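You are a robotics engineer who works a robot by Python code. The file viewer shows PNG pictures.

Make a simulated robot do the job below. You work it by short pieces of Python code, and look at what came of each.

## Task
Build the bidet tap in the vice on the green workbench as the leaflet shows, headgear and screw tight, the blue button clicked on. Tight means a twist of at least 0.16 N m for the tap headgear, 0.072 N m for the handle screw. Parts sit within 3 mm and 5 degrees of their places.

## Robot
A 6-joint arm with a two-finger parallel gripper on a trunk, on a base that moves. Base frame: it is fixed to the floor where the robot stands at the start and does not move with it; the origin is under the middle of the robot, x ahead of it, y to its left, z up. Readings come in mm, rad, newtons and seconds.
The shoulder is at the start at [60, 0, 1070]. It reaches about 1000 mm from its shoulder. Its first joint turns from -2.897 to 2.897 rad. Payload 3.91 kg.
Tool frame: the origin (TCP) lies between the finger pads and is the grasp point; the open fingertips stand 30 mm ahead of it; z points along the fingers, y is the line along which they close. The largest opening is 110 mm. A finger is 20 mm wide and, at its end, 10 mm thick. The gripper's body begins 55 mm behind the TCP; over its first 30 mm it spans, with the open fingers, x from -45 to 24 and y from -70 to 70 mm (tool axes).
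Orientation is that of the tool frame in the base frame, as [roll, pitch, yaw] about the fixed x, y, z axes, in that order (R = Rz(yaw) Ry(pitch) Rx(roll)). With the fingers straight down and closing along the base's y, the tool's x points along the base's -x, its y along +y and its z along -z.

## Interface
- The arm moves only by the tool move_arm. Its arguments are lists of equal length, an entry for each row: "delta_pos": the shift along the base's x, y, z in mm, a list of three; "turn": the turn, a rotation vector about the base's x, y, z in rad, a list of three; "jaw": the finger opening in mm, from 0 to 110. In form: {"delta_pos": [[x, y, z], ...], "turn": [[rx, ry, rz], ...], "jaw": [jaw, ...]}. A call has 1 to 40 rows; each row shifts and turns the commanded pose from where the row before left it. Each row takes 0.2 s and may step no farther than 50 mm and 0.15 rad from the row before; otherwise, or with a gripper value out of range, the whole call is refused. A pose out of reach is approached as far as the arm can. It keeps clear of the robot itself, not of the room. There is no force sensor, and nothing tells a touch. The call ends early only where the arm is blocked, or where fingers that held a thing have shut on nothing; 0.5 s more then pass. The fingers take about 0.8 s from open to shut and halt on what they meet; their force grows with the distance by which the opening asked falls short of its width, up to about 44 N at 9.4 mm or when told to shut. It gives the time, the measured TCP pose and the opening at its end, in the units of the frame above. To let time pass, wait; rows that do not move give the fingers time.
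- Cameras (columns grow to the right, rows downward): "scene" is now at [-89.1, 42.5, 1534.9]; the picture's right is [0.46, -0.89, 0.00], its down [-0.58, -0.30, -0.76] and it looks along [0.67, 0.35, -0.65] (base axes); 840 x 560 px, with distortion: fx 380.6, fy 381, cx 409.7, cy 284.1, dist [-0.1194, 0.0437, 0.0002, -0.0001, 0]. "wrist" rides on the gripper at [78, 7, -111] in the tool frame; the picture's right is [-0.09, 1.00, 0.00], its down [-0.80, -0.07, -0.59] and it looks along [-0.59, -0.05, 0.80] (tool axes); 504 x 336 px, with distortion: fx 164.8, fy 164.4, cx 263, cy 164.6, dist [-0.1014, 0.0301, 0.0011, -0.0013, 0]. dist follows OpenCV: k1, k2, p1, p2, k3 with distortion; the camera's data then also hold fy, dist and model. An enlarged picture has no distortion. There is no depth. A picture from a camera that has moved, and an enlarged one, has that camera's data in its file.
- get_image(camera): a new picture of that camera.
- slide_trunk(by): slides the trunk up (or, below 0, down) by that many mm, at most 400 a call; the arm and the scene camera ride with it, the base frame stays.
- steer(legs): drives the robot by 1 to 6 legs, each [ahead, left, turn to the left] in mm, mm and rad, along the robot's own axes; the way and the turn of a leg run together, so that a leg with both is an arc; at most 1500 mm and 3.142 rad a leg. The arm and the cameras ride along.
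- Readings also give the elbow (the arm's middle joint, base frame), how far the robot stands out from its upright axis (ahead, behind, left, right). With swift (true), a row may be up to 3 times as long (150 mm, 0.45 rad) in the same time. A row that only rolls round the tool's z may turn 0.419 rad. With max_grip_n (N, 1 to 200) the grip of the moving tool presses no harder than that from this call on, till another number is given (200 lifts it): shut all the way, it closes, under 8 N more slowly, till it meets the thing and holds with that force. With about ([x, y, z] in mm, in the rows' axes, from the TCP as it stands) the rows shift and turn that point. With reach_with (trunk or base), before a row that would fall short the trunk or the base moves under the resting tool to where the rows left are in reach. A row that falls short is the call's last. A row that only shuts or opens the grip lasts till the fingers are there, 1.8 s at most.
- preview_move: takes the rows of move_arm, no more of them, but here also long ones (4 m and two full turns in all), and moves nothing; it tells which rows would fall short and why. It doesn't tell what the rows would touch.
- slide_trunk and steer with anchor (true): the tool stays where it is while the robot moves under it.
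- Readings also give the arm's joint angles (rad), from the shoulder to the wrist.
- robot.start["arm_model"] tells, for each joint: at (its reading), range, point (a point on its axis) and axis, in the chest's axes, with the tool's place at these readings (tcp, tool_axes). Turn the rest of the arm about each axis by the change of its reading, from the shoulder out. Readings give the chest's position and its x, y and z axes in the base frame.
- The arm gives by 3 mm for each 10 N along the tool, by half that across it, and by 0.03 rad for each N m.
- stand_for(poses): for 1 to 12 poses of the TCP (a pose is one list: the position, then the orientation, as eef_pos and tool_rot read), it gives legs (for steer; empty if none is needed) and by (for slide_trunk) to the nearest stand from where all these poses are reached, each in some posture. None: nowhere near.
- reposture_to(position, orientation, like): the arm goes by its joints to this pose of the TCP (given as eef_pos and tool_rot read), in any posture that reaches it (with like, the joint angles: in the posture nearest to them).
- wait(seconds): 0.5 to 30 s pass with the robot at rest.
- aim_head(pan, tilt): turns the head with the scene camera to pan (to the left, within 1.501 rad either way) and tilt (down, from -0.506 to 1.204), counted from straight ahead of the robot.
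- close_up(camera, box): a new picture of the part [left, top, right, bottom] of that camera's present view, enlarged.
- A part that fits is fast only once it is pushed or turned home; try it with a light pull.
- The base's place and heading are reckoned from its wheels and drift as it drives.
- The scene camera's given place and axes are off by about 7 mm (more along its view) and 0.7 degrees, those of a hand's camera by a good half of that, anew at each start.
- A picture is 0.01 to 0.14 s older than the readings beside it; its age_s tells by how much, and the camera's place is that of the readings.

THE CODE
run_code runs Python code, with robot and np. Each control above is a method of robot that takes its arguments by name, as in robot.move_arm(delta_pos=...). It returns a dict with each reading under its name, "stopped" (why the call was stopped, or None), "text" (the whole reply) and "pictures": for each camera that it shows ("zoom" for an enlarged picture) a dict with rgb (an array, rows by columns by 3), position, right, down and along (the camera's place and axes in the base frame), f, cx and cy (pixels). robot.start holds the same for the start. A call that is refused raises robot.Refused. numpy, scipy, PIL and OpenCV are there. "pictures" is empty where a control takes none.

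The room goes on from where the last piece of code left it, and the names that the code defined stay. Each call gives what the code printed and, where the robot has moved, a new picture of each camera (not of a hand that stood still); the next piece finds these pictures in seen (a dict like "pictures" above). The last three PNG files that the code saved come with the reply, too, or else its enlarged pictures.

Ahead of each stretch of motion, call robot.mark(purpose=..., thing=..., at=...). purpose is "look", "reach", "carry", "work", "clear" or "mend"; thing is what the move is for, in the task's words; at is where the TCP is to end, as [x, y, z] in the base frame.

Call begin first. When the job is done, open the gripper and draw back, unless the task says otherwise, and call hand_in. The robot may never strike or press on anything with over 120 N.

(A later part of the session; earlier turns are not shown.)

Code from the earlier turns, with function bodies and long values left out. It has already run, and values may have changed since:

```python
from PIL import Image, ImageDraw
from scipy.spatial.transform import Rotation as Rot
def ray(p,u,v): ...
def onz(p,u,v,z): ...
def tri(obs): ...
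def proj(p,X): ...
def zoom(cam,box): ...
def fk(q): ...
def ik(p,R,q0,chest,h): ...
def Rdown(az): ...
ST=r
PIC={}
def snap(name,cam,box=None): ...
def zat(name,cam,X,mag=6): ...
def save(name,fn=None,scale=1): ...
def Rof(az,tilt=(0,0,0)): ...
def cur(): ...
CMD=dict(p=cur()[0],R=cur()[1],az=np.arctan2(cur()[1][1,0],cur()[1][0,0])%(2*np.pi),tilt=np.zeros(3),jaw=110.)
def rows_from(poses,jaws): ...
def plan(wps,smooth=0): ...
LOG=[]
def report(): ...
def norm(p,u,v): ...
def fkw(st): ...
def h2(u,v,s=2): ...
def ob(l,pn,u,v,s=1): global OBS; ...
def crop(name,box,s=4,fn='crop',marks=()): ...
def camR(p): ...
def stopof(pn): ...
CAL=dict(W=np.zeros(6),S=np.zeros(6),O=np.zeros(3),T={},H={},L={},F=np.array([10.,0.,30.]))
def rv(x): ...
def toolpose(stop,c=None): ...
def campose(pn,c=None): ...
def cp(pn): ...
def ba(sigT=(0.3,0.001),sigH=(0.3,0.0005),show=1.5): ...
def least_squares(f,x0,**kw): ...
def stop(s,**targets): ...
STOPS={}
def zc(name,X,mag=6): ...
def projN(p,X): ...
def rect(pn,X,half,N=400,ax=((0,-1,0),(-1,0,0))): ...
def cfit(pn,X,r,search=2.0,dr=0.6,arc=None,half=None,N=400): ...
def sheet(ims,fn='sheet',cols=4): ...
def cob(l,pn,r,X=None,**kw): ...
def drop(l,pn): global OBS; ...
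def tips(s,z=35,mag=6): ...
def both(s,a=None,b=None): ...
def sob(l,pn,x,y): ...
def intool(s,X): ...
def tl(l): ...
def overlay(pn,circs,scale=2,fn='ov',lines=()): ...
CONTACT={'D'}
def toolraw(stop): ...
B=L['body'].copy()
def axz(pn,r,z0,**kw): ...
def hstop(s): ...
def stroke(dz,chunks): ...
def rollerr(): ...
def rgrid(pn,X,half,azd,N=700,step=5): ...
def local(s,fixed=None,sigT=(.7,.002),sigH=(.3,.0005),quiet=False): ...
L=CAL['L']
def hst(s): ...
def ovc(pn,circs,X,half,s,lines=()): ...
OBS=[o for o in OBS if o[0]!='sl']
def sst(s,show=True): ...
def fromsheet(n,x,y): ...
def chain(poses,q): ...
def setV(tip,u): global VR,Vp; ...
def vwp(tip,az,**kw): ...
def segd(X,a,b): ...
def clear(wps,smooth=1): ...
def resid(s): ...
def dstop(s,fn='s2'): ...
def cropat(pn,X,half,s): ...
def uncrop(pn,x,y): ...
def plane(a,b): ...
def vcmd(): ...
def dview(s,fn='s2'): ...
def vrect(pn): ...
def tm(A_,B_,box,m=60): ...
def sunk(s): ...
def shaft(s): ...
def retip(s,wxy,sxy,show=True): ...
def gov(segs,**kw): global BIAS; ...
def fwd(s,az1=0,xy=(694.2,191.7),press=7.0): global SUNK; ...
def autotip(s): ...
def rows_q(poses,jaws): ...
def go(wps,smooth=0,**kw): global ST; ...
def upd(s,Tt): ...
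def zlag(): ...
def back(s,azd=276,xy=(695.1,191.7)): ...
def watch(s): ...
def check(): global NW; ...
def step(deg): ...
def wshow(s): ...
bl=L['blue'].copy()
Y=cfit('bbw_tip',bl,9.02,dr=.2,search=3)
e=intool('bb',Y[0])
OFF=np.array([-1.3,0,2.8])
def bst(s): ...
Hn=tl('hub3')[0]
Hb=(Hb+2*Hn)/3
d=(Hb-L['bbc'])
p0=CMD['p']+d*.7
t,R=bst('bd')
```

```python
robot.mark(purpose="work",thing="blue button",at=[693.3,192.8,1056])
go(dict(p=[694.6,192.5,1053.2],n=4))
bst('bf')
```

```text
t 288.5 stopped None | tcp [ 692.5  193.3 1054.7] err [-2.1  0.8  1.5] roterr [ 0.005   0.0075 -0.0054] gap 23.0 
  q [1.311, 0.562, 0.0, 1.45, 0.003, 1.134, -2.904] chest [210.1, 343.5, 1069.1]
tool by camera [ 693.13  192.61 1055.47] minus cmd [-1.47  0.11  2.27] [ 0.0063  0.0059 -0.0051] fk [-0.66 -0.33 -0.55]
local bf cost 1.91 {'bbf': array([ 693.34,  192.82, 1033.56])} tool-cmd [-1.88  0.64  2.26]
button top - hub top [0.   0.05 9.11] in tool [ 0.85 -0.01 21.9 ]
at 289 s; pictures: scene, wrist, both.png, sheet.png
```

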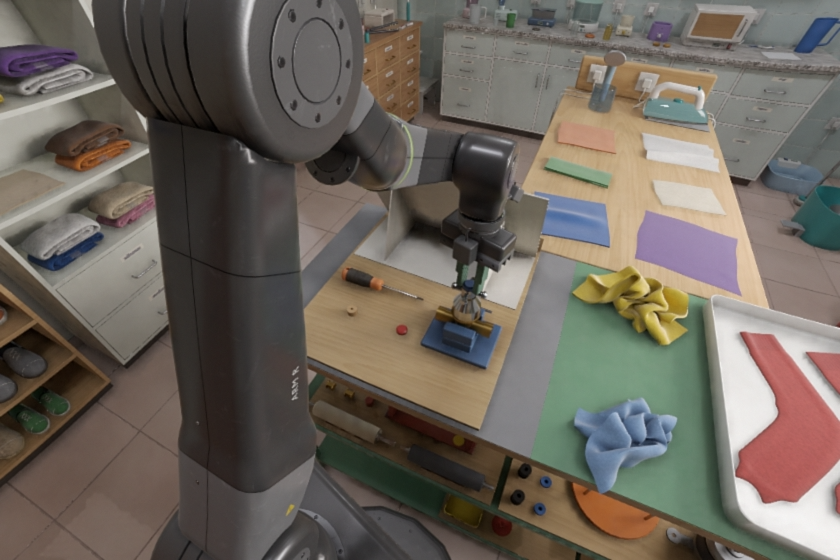

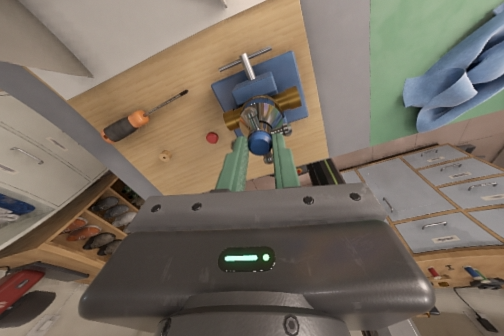

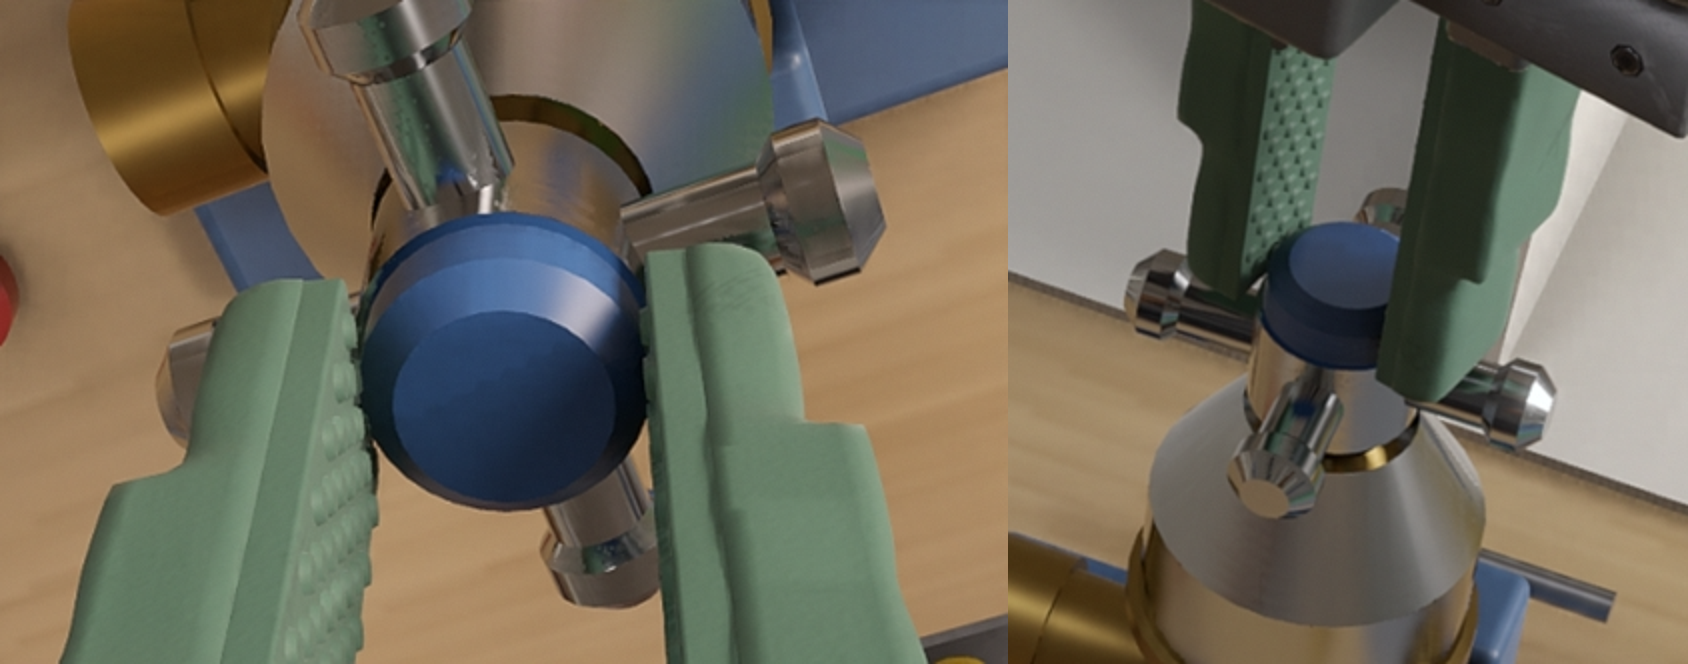

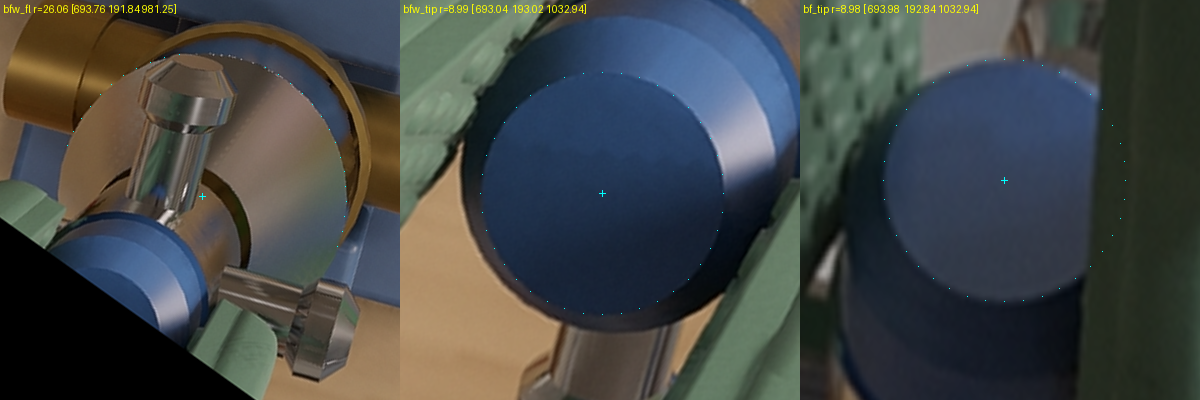

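```python
prev=None
for c,s in LOG[-45:]:
    p=np.array(c['p']);e=np.array(s['eef_pos'])-p
    print(s['time_s'],p.round(1),'dz',None if prev is None else round(p[2]-prev[2],1),'err',e.round(1),'gap',s['finger_gap'],'az',round(np.degrees(c['az'])),'chest',s['chest position'])
    prev=p
zc('bf_seam',Hb+[0,0,1],6)
im=Image.fromarray(PIC['bf_seam']['rgb']).crop((350,225,490,335)).resize((1260,990),Image.BICUBIC);im.save('seam.png')
```

```text
168.4 [ 695.4  181.9 1225.3] dz None err [-0.5 -0.5  0.7] gap 32.4 az 273 chest [211.0, 343.5, 1069.4]
176.2 [ 704.1  192.3 1216.5] dz -8.8 err [-0.7  0.1  2. ] gap 32.4 az 0 chest [210.9, 343.8, 1069.4]
184.0 [ 695.   181.9 1224.8] dz 8.3 err [-0.9 -1.1  2.5] gap 32.4 az 273 chest [210.9, 343.6, 1069.4]
191.8 [ 704.6  192.3 1215.7] dz -9.1 err [-1.5 -1.2  4.1] gap 32.4 az 0 chest [210.8, 343.6, 1069.4]
199.6 [ 695.5  182.7 1223.8] dz 8.1 err [-1.2 -1.9  3.1] gap 32.4 az 276 chest [210.8, 343.6, 1069.4]
207.4 [ 704.6  192.3 1213.3] dz -10.5 err [-1.9 -0.5  4.2] gap 32.4 az 0 chest [210.7, 344.0, 1069.4]
215.0 [ 695.5  182.6 1223.1] dz 9.8 err [-1.7 -0.1  2.3] gap 32.3 az 276 chest [211.1, 343.5, 1069.4]
222.9 [ 704.6  192.4 1212.7] dz -10.4 err [-1.3 -0.7  5.7] gap 32.3 az 0 chest [210.8, 343.9, 1069.4]
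230.8 [ 695.5  182.6 1222.5] dz 9.8 err [-2.7 -0.7  3.1] gap 32.3 az 276 chest [210.9, 343.6, 1069.4]
237.1 [ 699.6  200.9 1210.3] dz -12.2 err [-2.3  0.4  7.8] gap 32.3 az 60 chest [210.3, 344.1, 1069.4]
238.6 [ 703.5  197.2 1210.3] dz -0.0 err [-1.2  0.5  7. ] gap 32.3 az 30 chest [210.5, 344.2, 1069.4]
239.4 [ 704.6  194.7 1210.2] dz -0.0 err [-3.   1.   6.3] gap 32.3 az 15 chest [210.2, 344.1, 1069.4]
240.1 [ 705.   192.1 1210.2] dz -0.0 err [-0.6  0.2  6.8] gap 32.3 az 0 chest [210.6, 343.9, 1069.4]
247.8 [ 696.3  182.6 1219.7] dz 9.5 err [-1.3 -0.5  2.3] gap 32.3 az 276 chest [211.0, 343.5, 1069.4]
248.8 [ 696.3  181.2 1209.2] dz -10.5 err [-2.   1.1  9.2] gap 32.3 az 276 chest [210.2, 343.9, 1069.6]
249.6 [ 693.7  181.3 1209.2] dz 0.0 err [-2.9 -0.9  8.6] gap 32.3 az 264 chest [210.3, 343.3, 1070.0]
250.3 [ 691.6  181.7 1209.2] dz 0.0 err [-1.9  0.5  7.5] gap 32.3 az 252 chest [210.6, 343.3, 1069.9]
251.0 [ 689.5  182.5 1209.2] dz 0.0 err [-2.7 -0.2  8.5] gap 32.3 az 240 chest [210.2, 343.4, 1070.0]
251.7 [ 687.7  183.8 1209.2] dz 0.0 err [-1.2 -0.5  8.2] gap 32.3 az 228 chest [210.4, 343.5, 1070.0]
252.6 [ 686.2  185.4 1209.2] dz 0.0 err [-0.8  0.9  7.6] gap 32.3 az 216 chest [210.4, 343.4, 1070.0]
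253.3 [ 685.1  187.3 1209.2] dz 0.0 err [-2.7 -1.3  8.5] gap 32.3 az 204 chest [210.4, 343.4, 1070.0]
254.1 [ 684.3  189.4 1209.2] dz 0.0 err [-1.6 -0.2  7.1] gap 32.3 az 192 chest [210.4, 343.5, 1070.0]
254.8 [ 684.1  191.6 1209.2] dz 0.0 err [-1.8 -0.5  7.8] gap 32.3 az 180 chest [210.4, 343.5, 1070.0]
255.6 [ 684.2  193.8 1209.2] dz 0.0 err [-1.1 -0.2  6.3] gap 32.3 az 168 chest [210.4, 343.6, 1070.0]
256.3 [ 684.9  195.9 1209.2] dz 0.0 err [-1.6  0.   8.6] gap 32.3 az 156 chest [210.5, 343.6, 1070.0]
257.2 [ 685.9  197.8 1209.2] dz 0.0 err [-3.1  0.2  7.7] gap 32.3 az 144 chest [210.3, 343.4, 1070.0]
258.3 [ 687.4  199.5 1209.2] dz 0.0 err [-2.6 -0.4  7. ] gap 32.3 az 132 chest [210.4, 343.6, 1070.0]
259.3 [ 689.1  200.8 1209.2] dz 0.0 err [-1.7 -0.   8.9] gap 32.3 az 120 chest [210.5, 343.4, 1070.0]
260.0 [ 691.1  201.7 1209.2] dz 0.0 err [-2.6  1.   7.7] gap 32.3 az 108 chest [210.6, 343.5, 1070.0]
260.8 [ 693.3  202.3 1209.2] dz 0.0 err [-0.6  0.1  7.7] gap 32.3 az 96 chest [210.8, 343.4, 1070.0]
261.5 [ 692.7  202.2 1209.2] dz 0.0 err [-0.8  0.6  8. ] gap 32.3 az 99 chest [210.7, 343.5, 1070.0]
262.0 [ 693.4  202.3 1209.2] dz 0.0 err [-1.3 -0.3  8.8] gap 32.3 az 95 chest [210.7, 343.5, 1070.0]
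262.5 [ 693.7  202.3 1209.2] dz 0.0 err [-1.5 -0.4  8.8] gap 32.3 az 94 chest [210.8, 343.4, 1070.0]
262.9 [ 694.1  202.3 1209.2] dz 0.0 err [-1.5 -0.5  8.8] gap 32.3 az 92 chest [210.8, 343.5, 1070.0]
264.8 [ 692.8  200.9 1246.5] dz 37.3 err [-0.8 -0.7  1.8] gap 32.3 az 100 chest [210.9, 343.5, 1070.3]
272.4 [823.8 472.8 904.2] dz -342.3 err [-2.5  0.3  1.9] gap 32.3 az 258 chest [211.9, 344.4, 1069.4]
273.4 [823.8 472.8 891.7] dz -12.5 err [-0.6  1.3  2.8] gap 32.3 az 258 chest [212.0, 344.4, 1069.4]
275.3 [823.8 472.8 933.7] dz 42.0 err [-2.2  0.3  2.7] gap 52.3 az 258 chest [211.9, 344.4, 1069.3]
278.6 [660.3 531.  915.2] dz -18.5 err [-2.6 -0.5  2.2] gap 46.4 az 270 chest [210.4, 344.2, 1070.0]
279.6 [661.3 532.4 899.4] dz -15.8 err [-1.8  0.9  2.2] gap 35.9 az 270 chest [210.5, 344.3, 1070.0]
281.3 [661.3 532.4 899.4] dz 0.0 err [-1.4  1.   2.6] gap 23.0 az 270 chest [210.3, 344.3, 1070.0]
285.3 [ 694.9  192.6 1061.2] dz 161.8 err [-0.8  0.   3.4] gap 23.0 az 330 chest [209.9, 343.2, 1070.3]
286.3 [ 694.4  192.4 1052. ] dz -9.2 err [-2.3 -0.4  4.9] gap 23.0 az 330 chest [209.8, 343.3, 1070.4]
287.5 [ 694.6  192.5 1047. ] dz -5.0 err [-2.3  0.8  7.7] gap 23.0 az 330 chest [209.2, 343.3, 1070.0]
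288.5 [ 694.6  192.5 1053.2] dz 6.2 err [-2.1  0.8  1.5] gap 23.0 az 330 chest [210.1, 343.5, 1069.1]
at 289 s; pictures: seam.png
```

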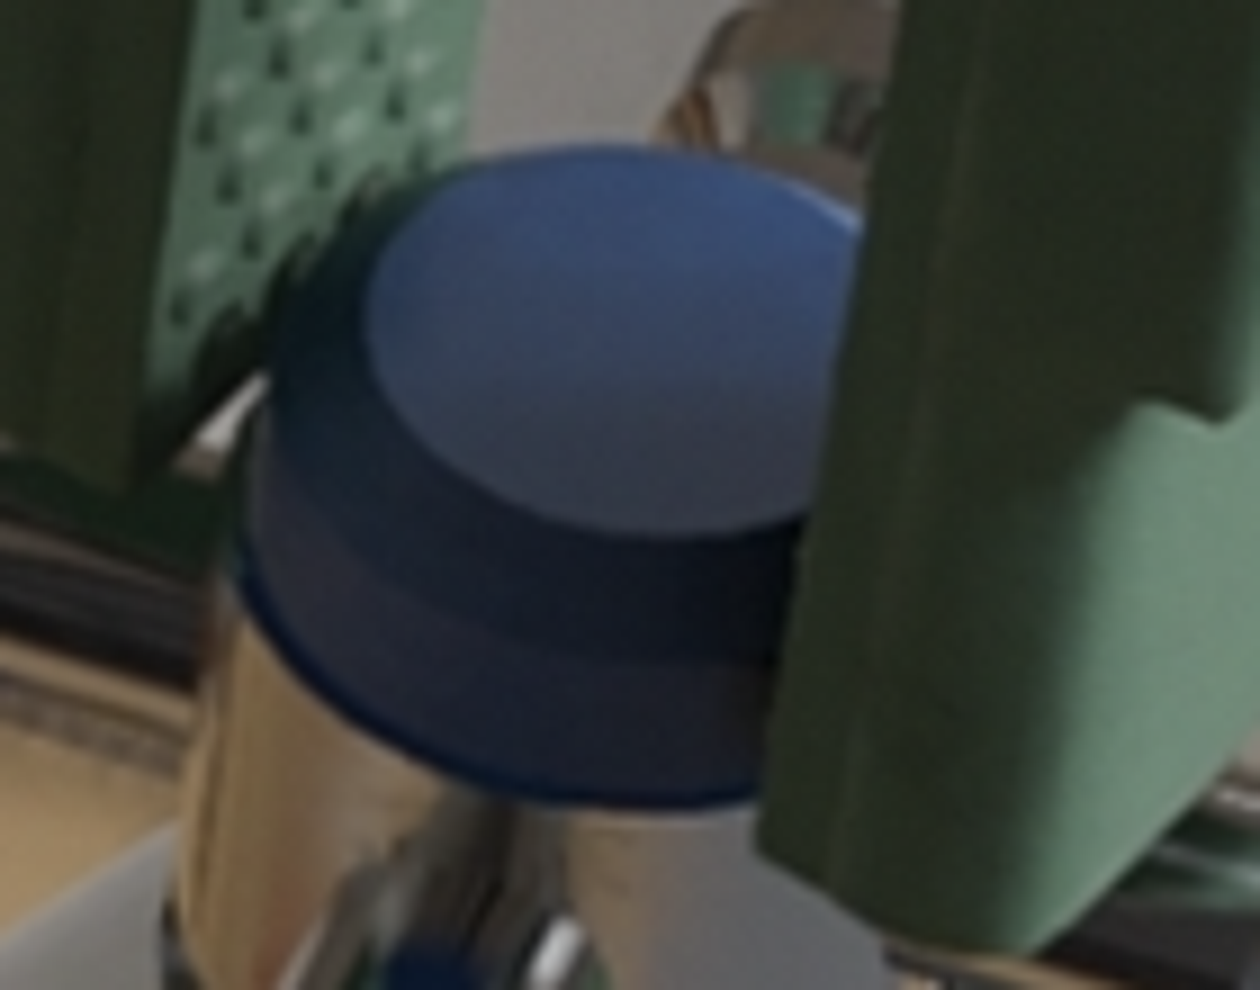

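```python
go(dict(p=[694.6,192.5,1054.8],n=2))
bst('bg')
```

```text
t 289.0 stopped None | tcp [ 692.5  193.3 1054.7] err [-2.1  0.8 -0.1] roterr [ 0.005   0.0075 -0.0054] gap 23.0 
  q [1.311, 0.56, 0.0, 1.452, 0.003, 1.134, -2.904] chest [210.4, 343.3, 1069.2]
tool by camera [ 693.2   192.61 1055.49] minus cmd [-1.4   0.11  0.69] [ 0.0063  0.0063 -0.0053] fk [-1.17 -0.31 -0.25]
local bg cost 1.75 {'bbg': array([ 693.37,  192.78, 1033.6 ])} tool-cmd [-1.85  0.62  0.66]
button top - hub top [0.03 0.01 9.15] in tool [ 0.86  0.01 21.86]
at 289 s; pictures: scene, wrist, both.png, sheet.png
```

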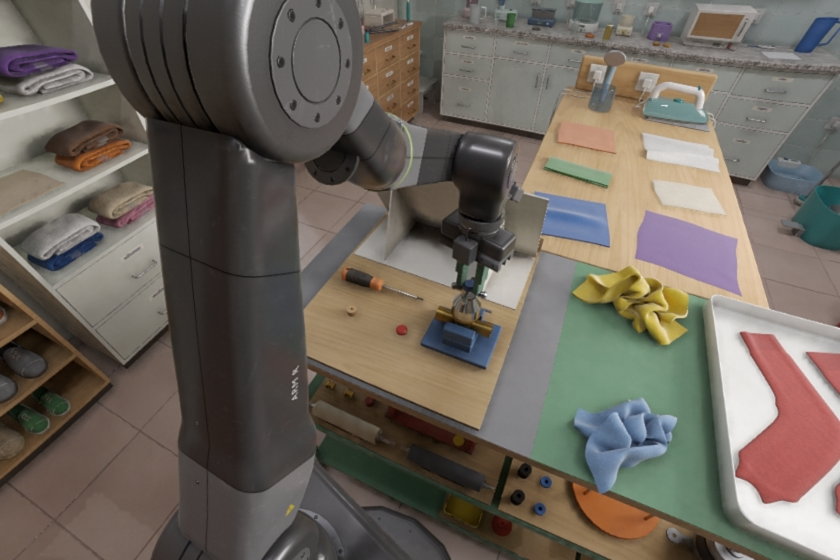

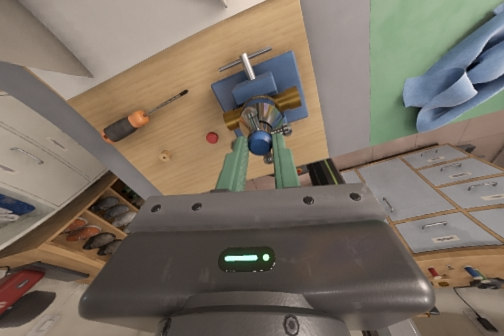

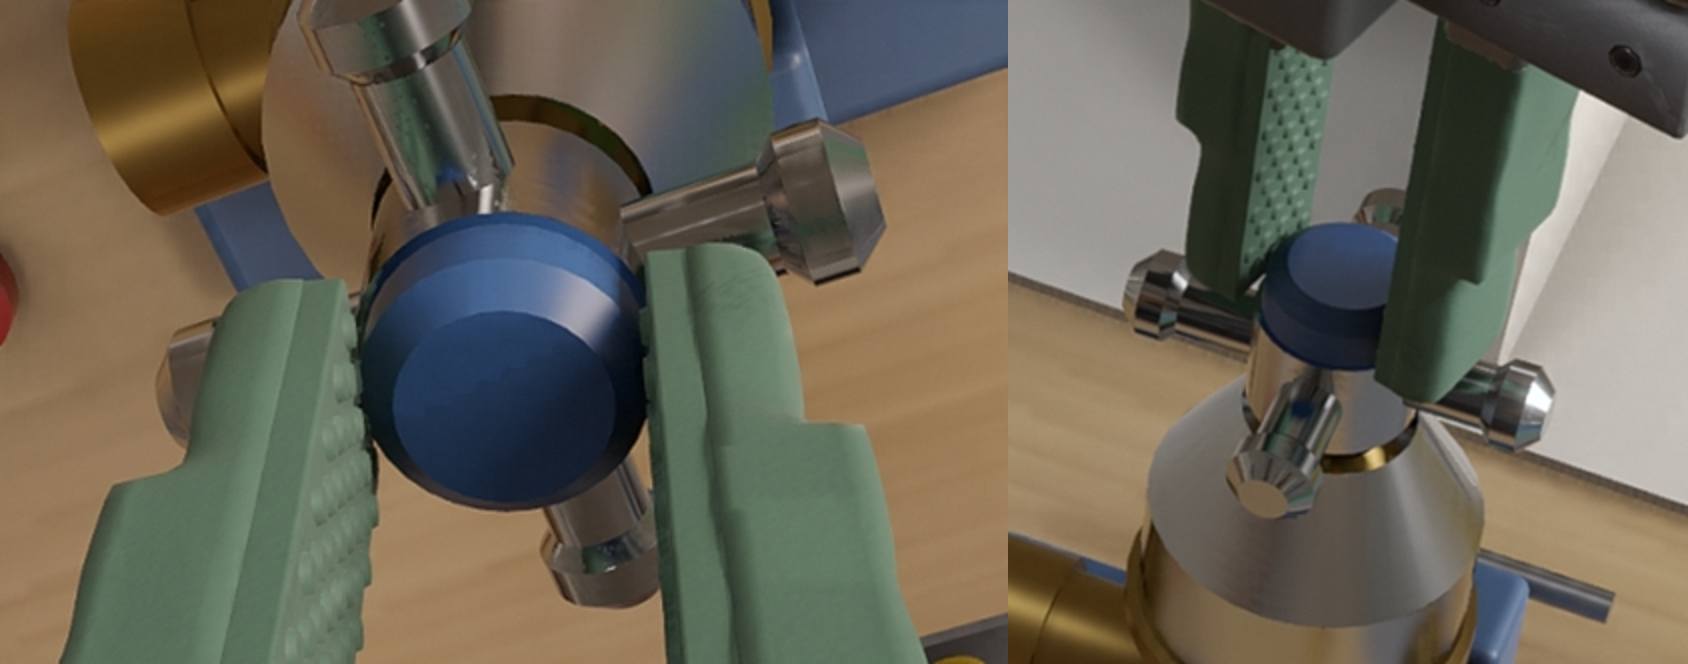

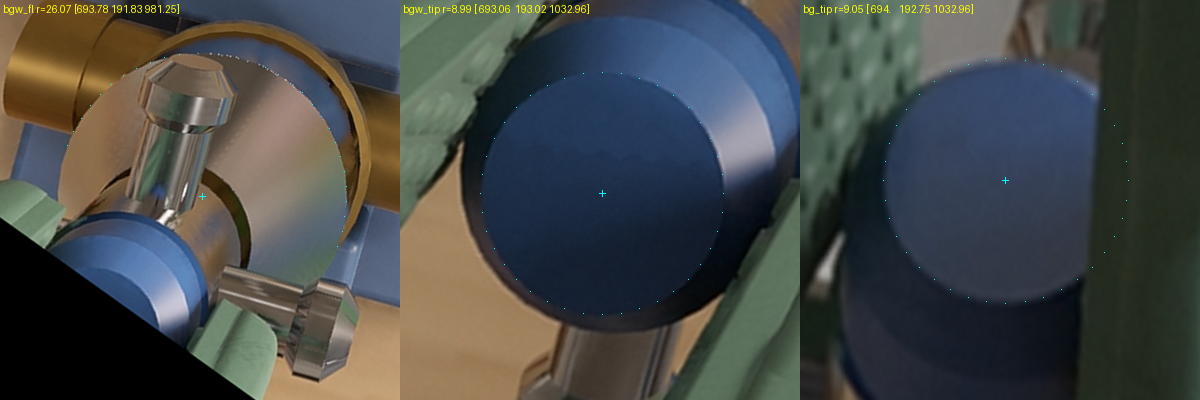

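```python
robot.mark(purpose="clear",thing="blue button",at=[694.6,192.5,1180])
go(dict(p=[694.6,192.5,1054.8],jaw=42,n=1))
go(dict(p=[694.6,192.5,1178],jaw=60,n=6))
stop('fin')
zc('fin_tap',B+[0,0,35],6);zc('finw_tap',Hb,6);zc('fin_all',(np.array(L['red'])+B)/2+[30,60,0],2.6)
Image.fromarray(PIC['fin_tap']['rgb']).save('f1.png')
im=Image.fromarray(PIC['finw_tap']['rgb']);im.resize((im.width*2,im.height*2),Image.BICUBIC).save('f2.png')
Image.fromarray(PIC['fin_all']['rgb']).save('f3.png')
```

```text
t 289.8 stopped None | tcp [ 691.6  193.7 1055.9] err [-3.   1.2  1.1] roterr [ 0.005   0.0075 -0.0054] gap 41.8 
  q [1.311, 0.56, 0.0, 1.449, 0.003, 1.141, -2.904] chest [210.5, 343.5, 1069.3]
t 291.5 stopped None | tcp [ 691.7  191.8 1182. ] err [-2.9 -0.7  4. ] roterr [ 0.0072 -0.0007 -0.0044] gap 60.0 
  q [1.314, 0.44, 0.0, 1.246, 0.009, 1.456, -2.908] chest [210.3, 343.5, 1069.3]
tool by camera [ 692.73  191.15 1182.51] minus cmd [-1.87 -1.35  4.51] [ 0.0082 -0.001  -0.0057] fk [-0.54  0.99 -0.13]
at 291 s; pictures: scene, wrist, f1.png, f2.png, f3.png
```

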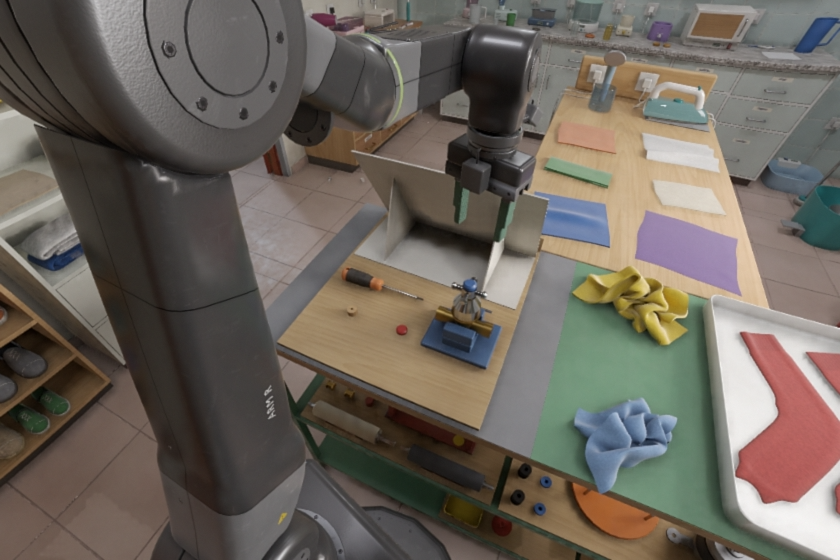

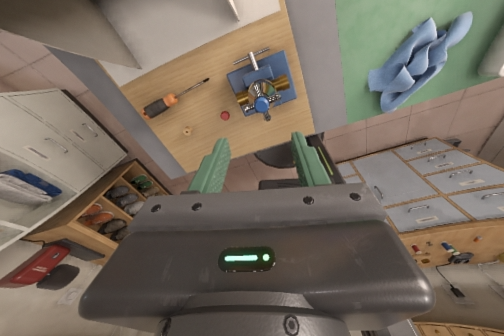

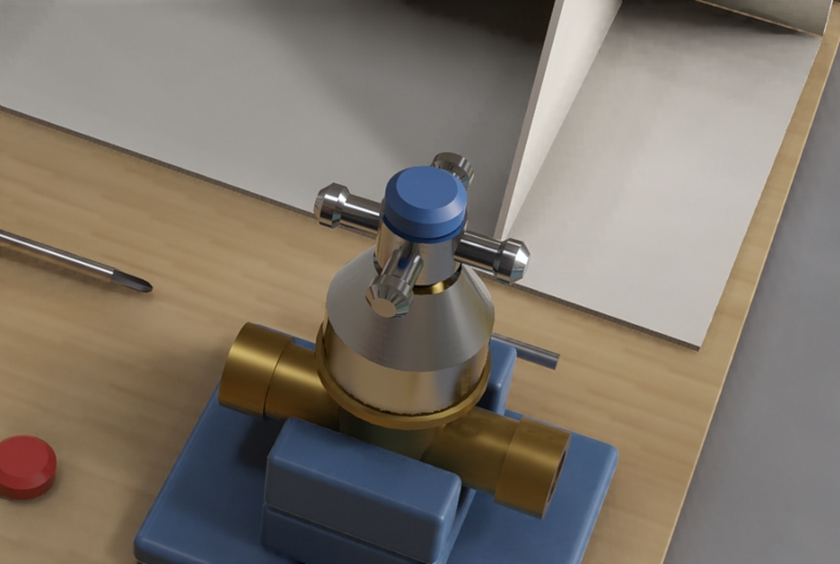

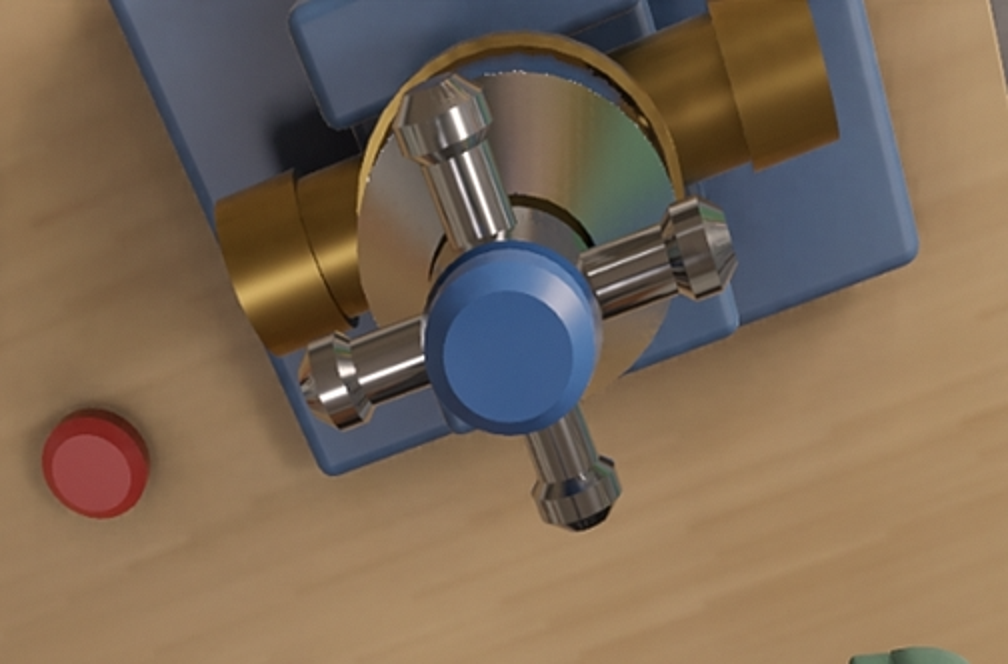

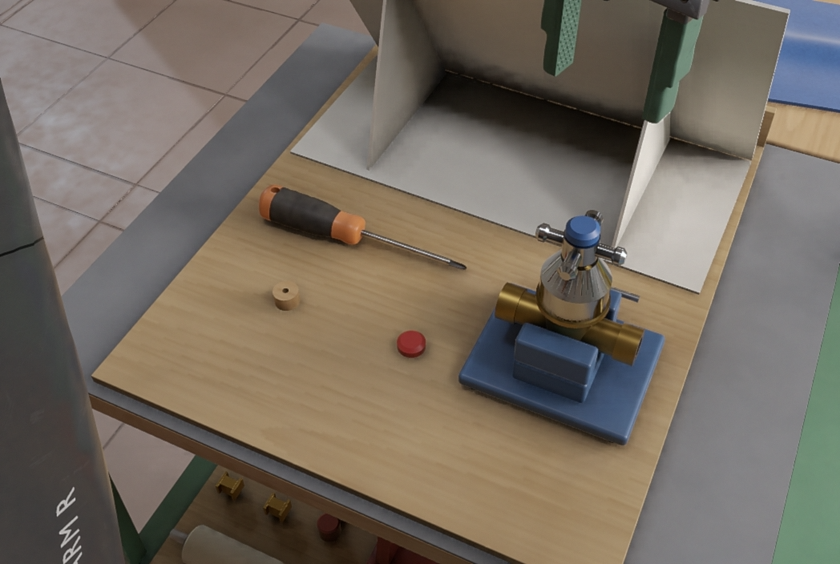

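```python
s='fin'
zc(s+'w_red',L['red']);zc(s+'_red',L['red']);zc(s+'w_holder',L['holder'])
cob('red',s+'w_red',9.05,dr=.1,search=3);cob('holder',s+'w_holder',11,dr=.1,search=3);cob('red',s+'_red',9.05,dr=.1)
ims=[cob('sh','fin_tap',26.05,dr=.05,arc=[(180,360)])]
local(s,quiet=True)
ims+=[cob('bfin','finw_tap',9.02,X=Hb+[0,0,9],dr=.1),cob('bfin','fin_tap',9.02,X=Hb+[0,0,9],dr=.1)]
local(s);print((L['bfin']-Hb).round(2));sheet(ims)
Image.fromarray(PIC['fin_tap']['rgb']).crop((350,150,500,280)).resize((1050,910),Image.BICUBIC).save('seam.png')
```

```text
local fin cost 3.16 {'bfin': array([ 693.95,  193.14, 1034.54])} tool-cmd [-1.27 -0.04  4.11]
[ 0.61  0.36 10.09]
at 291 s; pictures: sheet.png, seam.png
```

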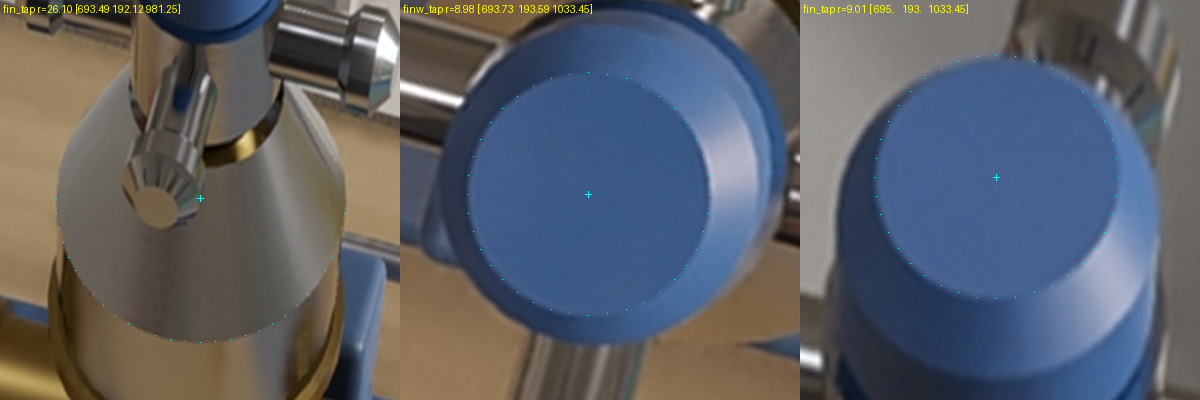

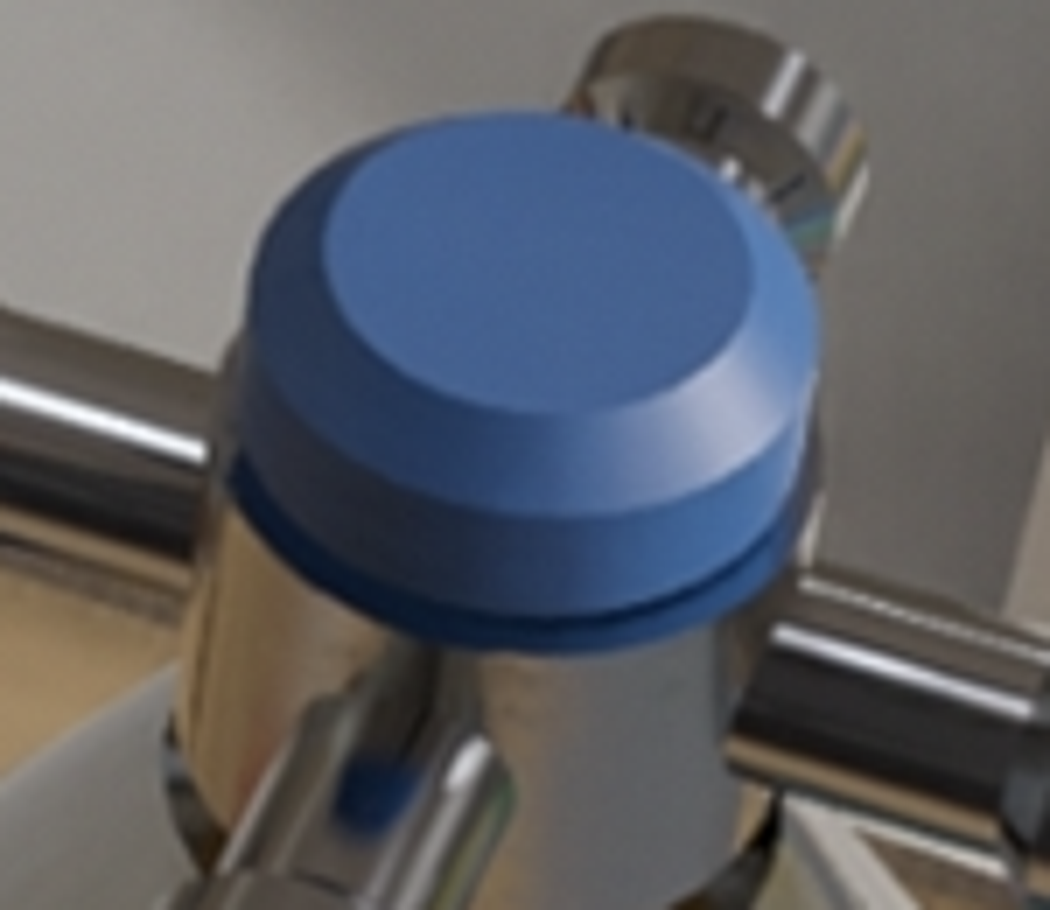

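```python
for s in ['bc','bd','be','bf','bg']:
    t,R=toolpose(s)
    o=[o for o in OBS if o[0]=='b'+s and o[1]==s+'w_tip']
    Y,rr,I=cfit(s+'w_tip',t+R@[1,0,22.0],9.0,dr=.3)
    print(s,'tcp',t.round(2),'cmd',STOPS[s][0]['p'].round(2),'tilt',Rot.from_matrix(R@STOPS[s][0]['R'].T).as_rotvec().round(4),'btn in tool @z22',intool(s,Y).round(3),round(rr,3),'top',(L['b'+s]-Hb).round(2),'chest',STOPS[s][1]['chest position'])
print(CAL['F'])
S=Image.new('RGB',(1800,1200))
for i,(s,pn) in enumerate([('bc','bc_tip'),('bd','bd_tip'),('be','be_tip'),('bf','bf_tip'),('bg','bg_tip'),('fin','fin_tap')]):
    u,v=projN(cp(pn),Hb+[0,0,3])[0]
    im=Image.fromarray(PIC[pn]['rgb']).resize((600,600),Image.BICUBIC,box=(u-75,v-75,u+75,v+75))
    im=im.point(lambda x:int(255*(x/255)**.7));ImageDraw.Draw(im).text((3,3),s,fill=(255,255,0));S.paste(im,(600*(i%3),600*(i//3)))
S.save('cmp.png')
S=Image.new('RGB',(1800,1200))
for i,s in enumerate(['bc','bd','be','bf','bg']):
    pn=s+'w_tip'
    im=Image.fromarray(PIC[pn]['rgb']).resize((600,600),Image.BICUBIC,box=(140,40,370,270))
    ImageDraw.Draw(im).text((3,3),s,fill=(255,255,0));S.paste(im,(600*(i%3),600*(i//3)))
S.save('cmpw.png')
```

```text
bc tcp [ 693.3   193.27 1064.66] cmd [ 694.9  192.6 1061.2] tilt [ 0.006   0.003  -0.0063] btn in tool @z22 [ 0.834 -0.063 22.001] 8.955 top [ 0.67  0.25 18.24] chest [209.9, 343.2, 1070.3]
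bd tcp [ 692.6   192.63 1057.22] cmd [ 694.43  192.42 1052.  ] tilt [ 0.0048  0.0014 -0.0051] btn in tool @z22 [ 0.834 -0.068 22.001] 8.952 top [-0.14 -0.29 10.48] chest [209.8, 343.3, 1070.4]
be tcp [ 692.52  193.2  1054.91] cmd [ 694.6  192.5 1047. ] tilt [ 0.0049  0.0019 -0.0051] btn in tool @z22 [ 0.823  0.001 22.001] 8.951 top [ 0.1  -0.06  8.97] chest [209.2, 343.3, 1070.0]
bf tcp [ 692.72  193.14 1055.46] cmd [ 694.6  192.5 1053.2] tilt [ 0.0047  0.0054 -0.0061] btn in tool @z22 [ 0.786 -0.002 22.002] 8.954 top [0.   0.05 9.11] chest [210.1, 343.5, 1069.1]
bg tcp [ 692.75  193.12 1055.46] cmd [ 694.6  192.5 1054.8] tilt [ 0.0047  0.0059 -0.0063] btn in tool @z22 [ 0.781 -0.001 22.002] 8.955 top [0.03 0.01 9.15] chest [210.4, 343.3, 1069.2]
[ 9.65635914  0.79546013 29.90014376]
at 291 s; pictures: cmp.png, cmpw.png
```

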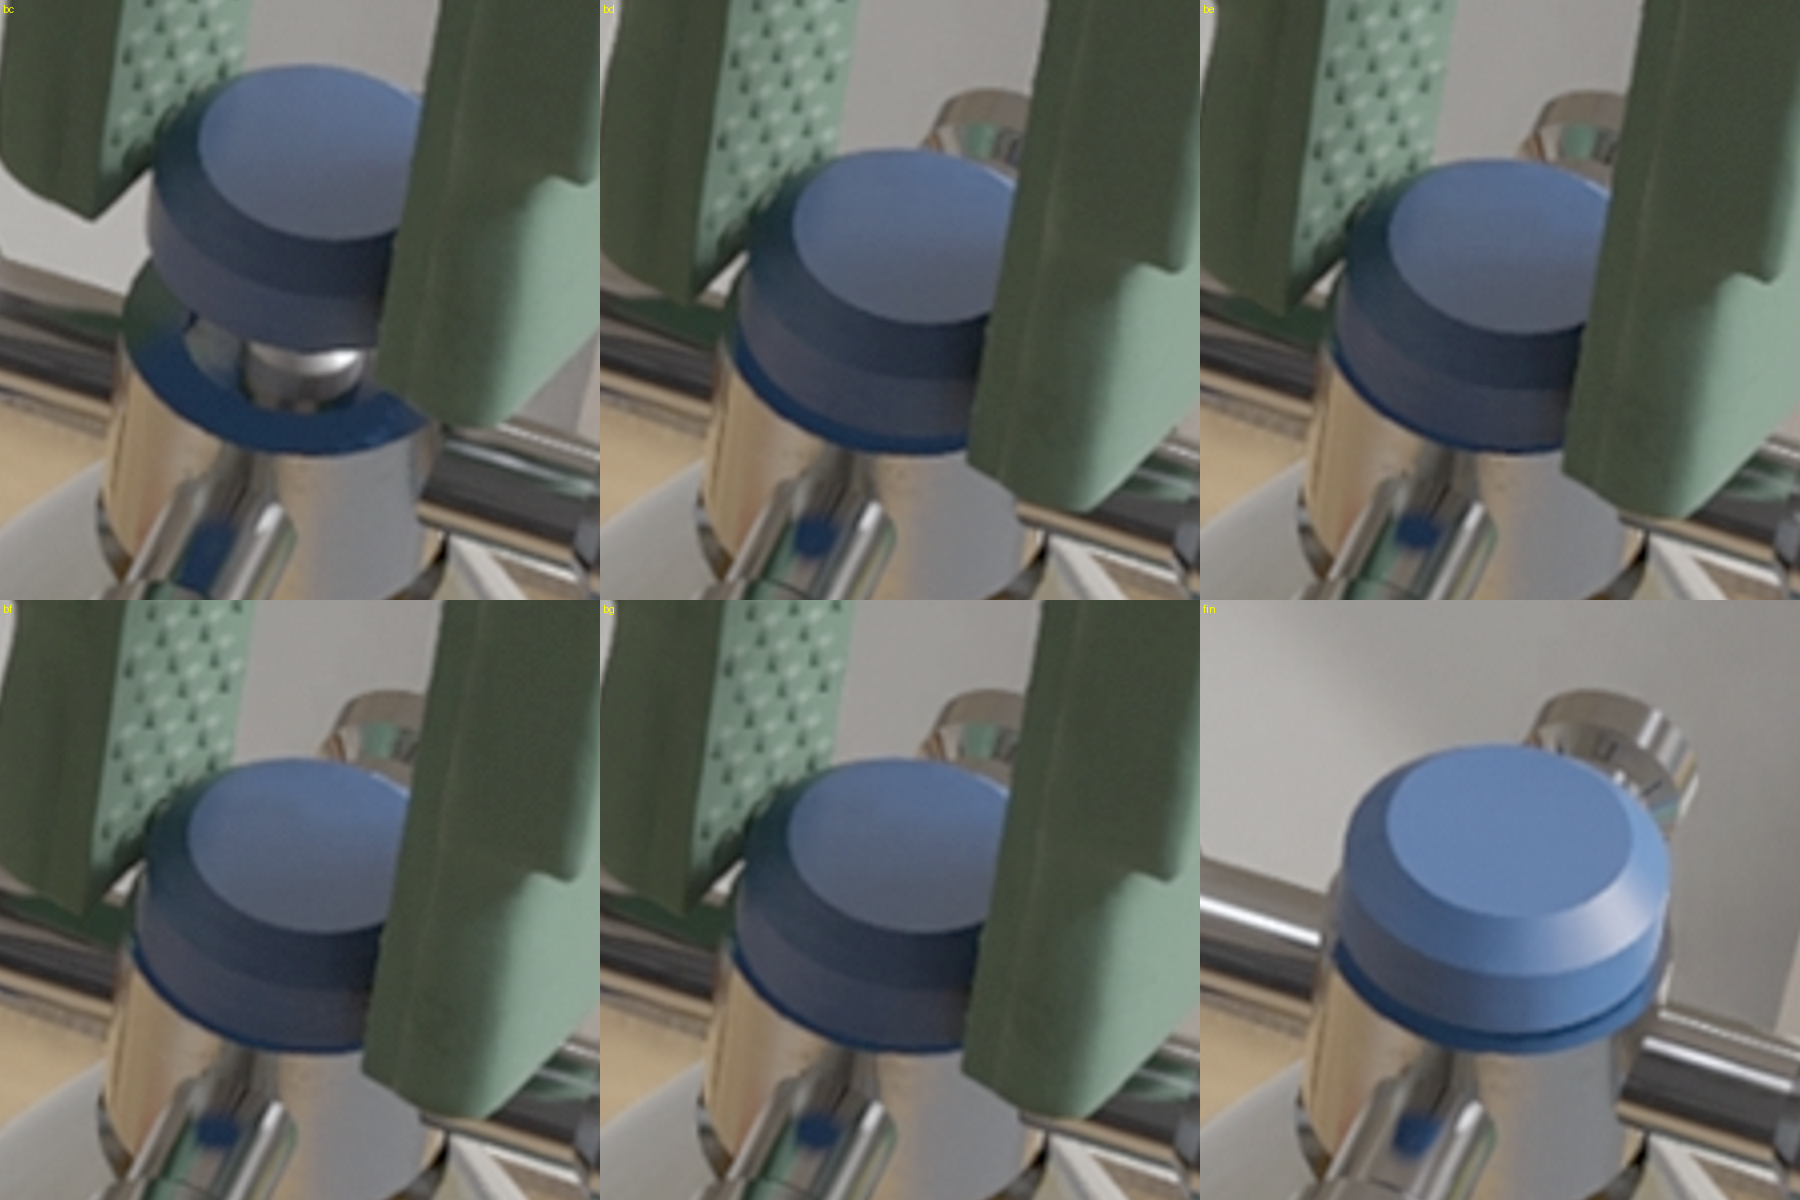

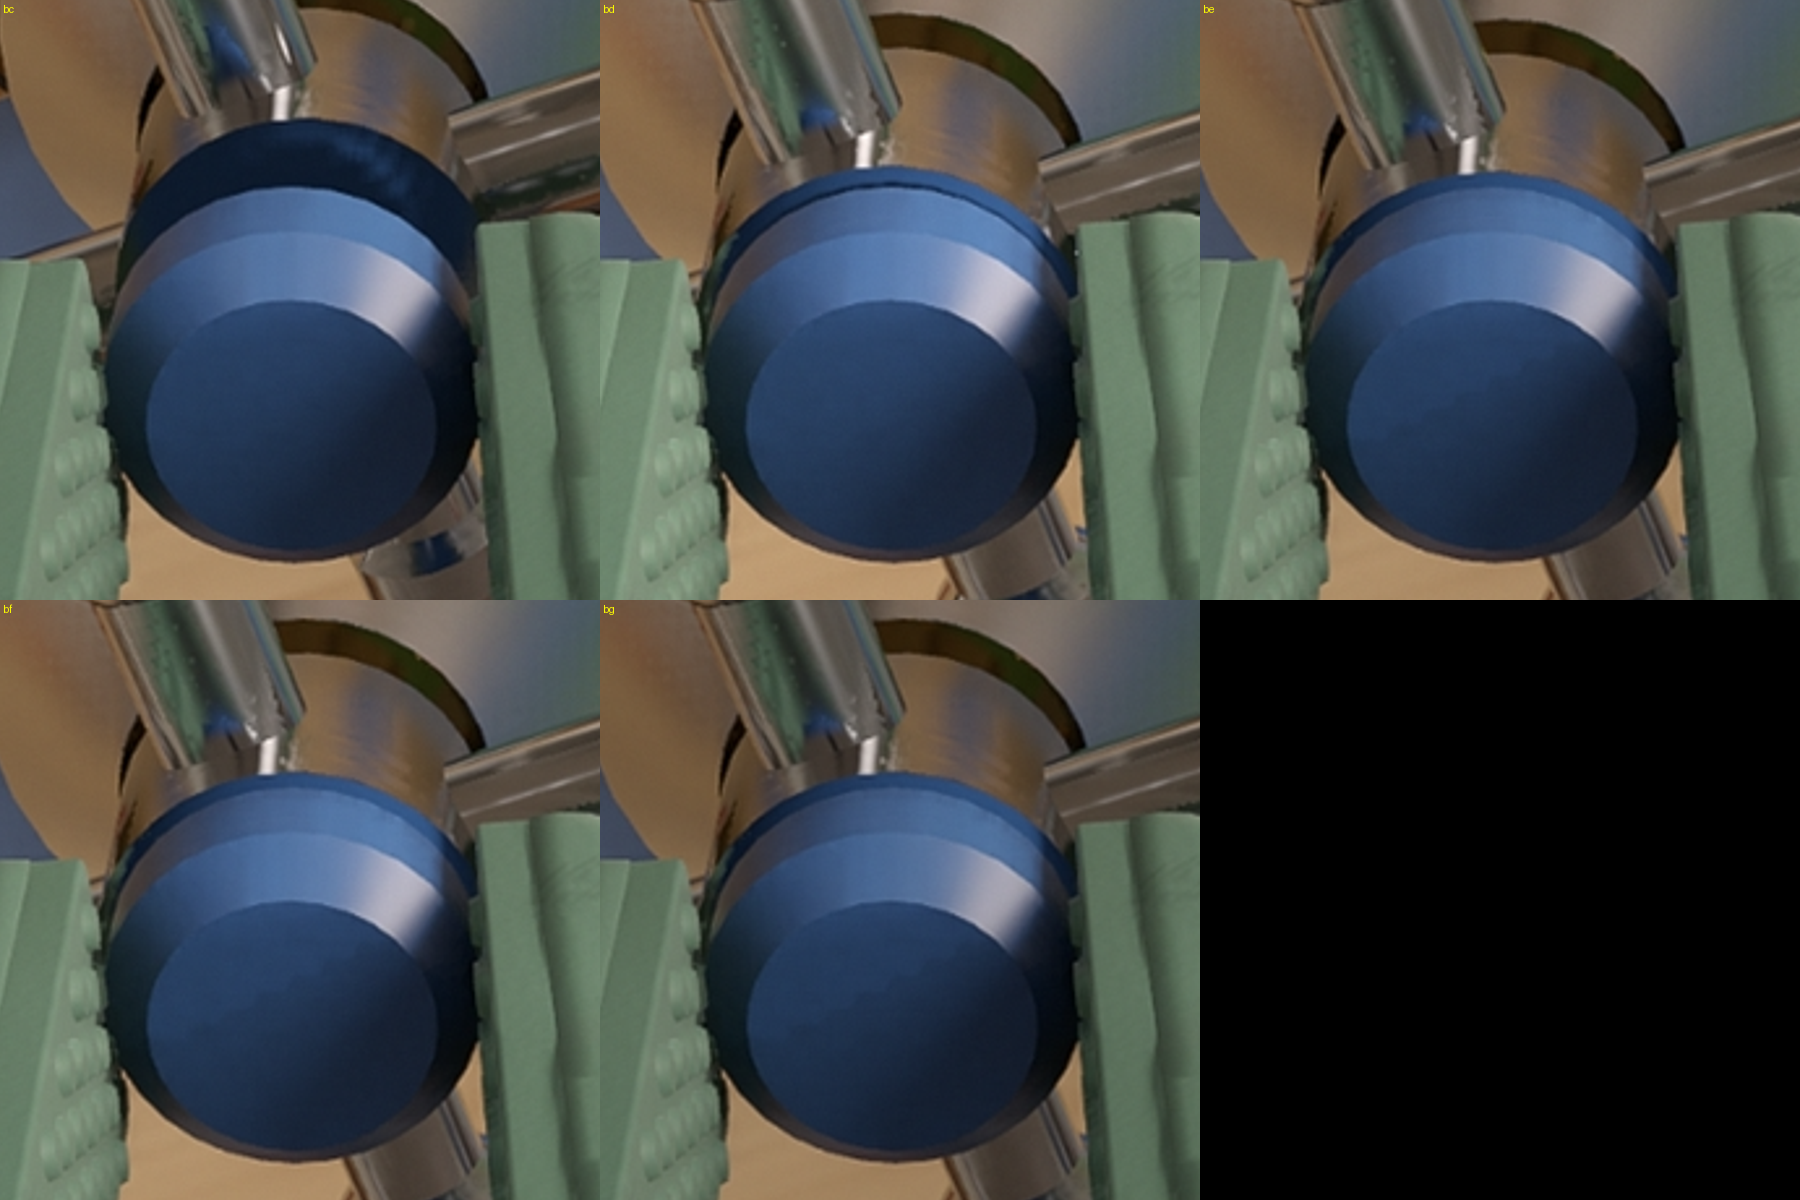

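```python
robot.mark(purpose="mend",thing="blue button",at=[693.6,193.0,1056.5])
go([dict(p=[695.2,192.5,1066],jaw=36,n=4),dict(p=[695.2,192.5,1053.2],n=2)],smooth=1)
t,R=bst('bh');print(t)
```

```text
t 293.0 stopped None | tcp [ 692.   192.8 1057.5] err [-3.2  0.3  4.3] roterr [ 0.0078  0.0082 -0.0054] gap 36.4 
  q [1.311, 0.564, 0.0, 1.443, 0.005, 1.143, -2.906] chest [210.5, 343.5, 1069.3]
tool by camera [ 694.32  192.36 1056.1 ] minus cmd [-0.88 -0.14  2.9 ] [ 0.0086  0.0078 -0.0051] fk [-0.49  0.07 -0.1 ]
local bh cost 1.24 {'bbh': array([ 693.67,  192.98, 1034.69])} tool-cmd [-1.04  0.4   3.05]
button top - hub top [ 0.34  0.21 10.25] in tool [-0.24  0.24 21.56]
[ 694.1591078   192.89829311 1056.24567372]
at 293 s; pictures: scene, wrist, both.png, sheet.png
```

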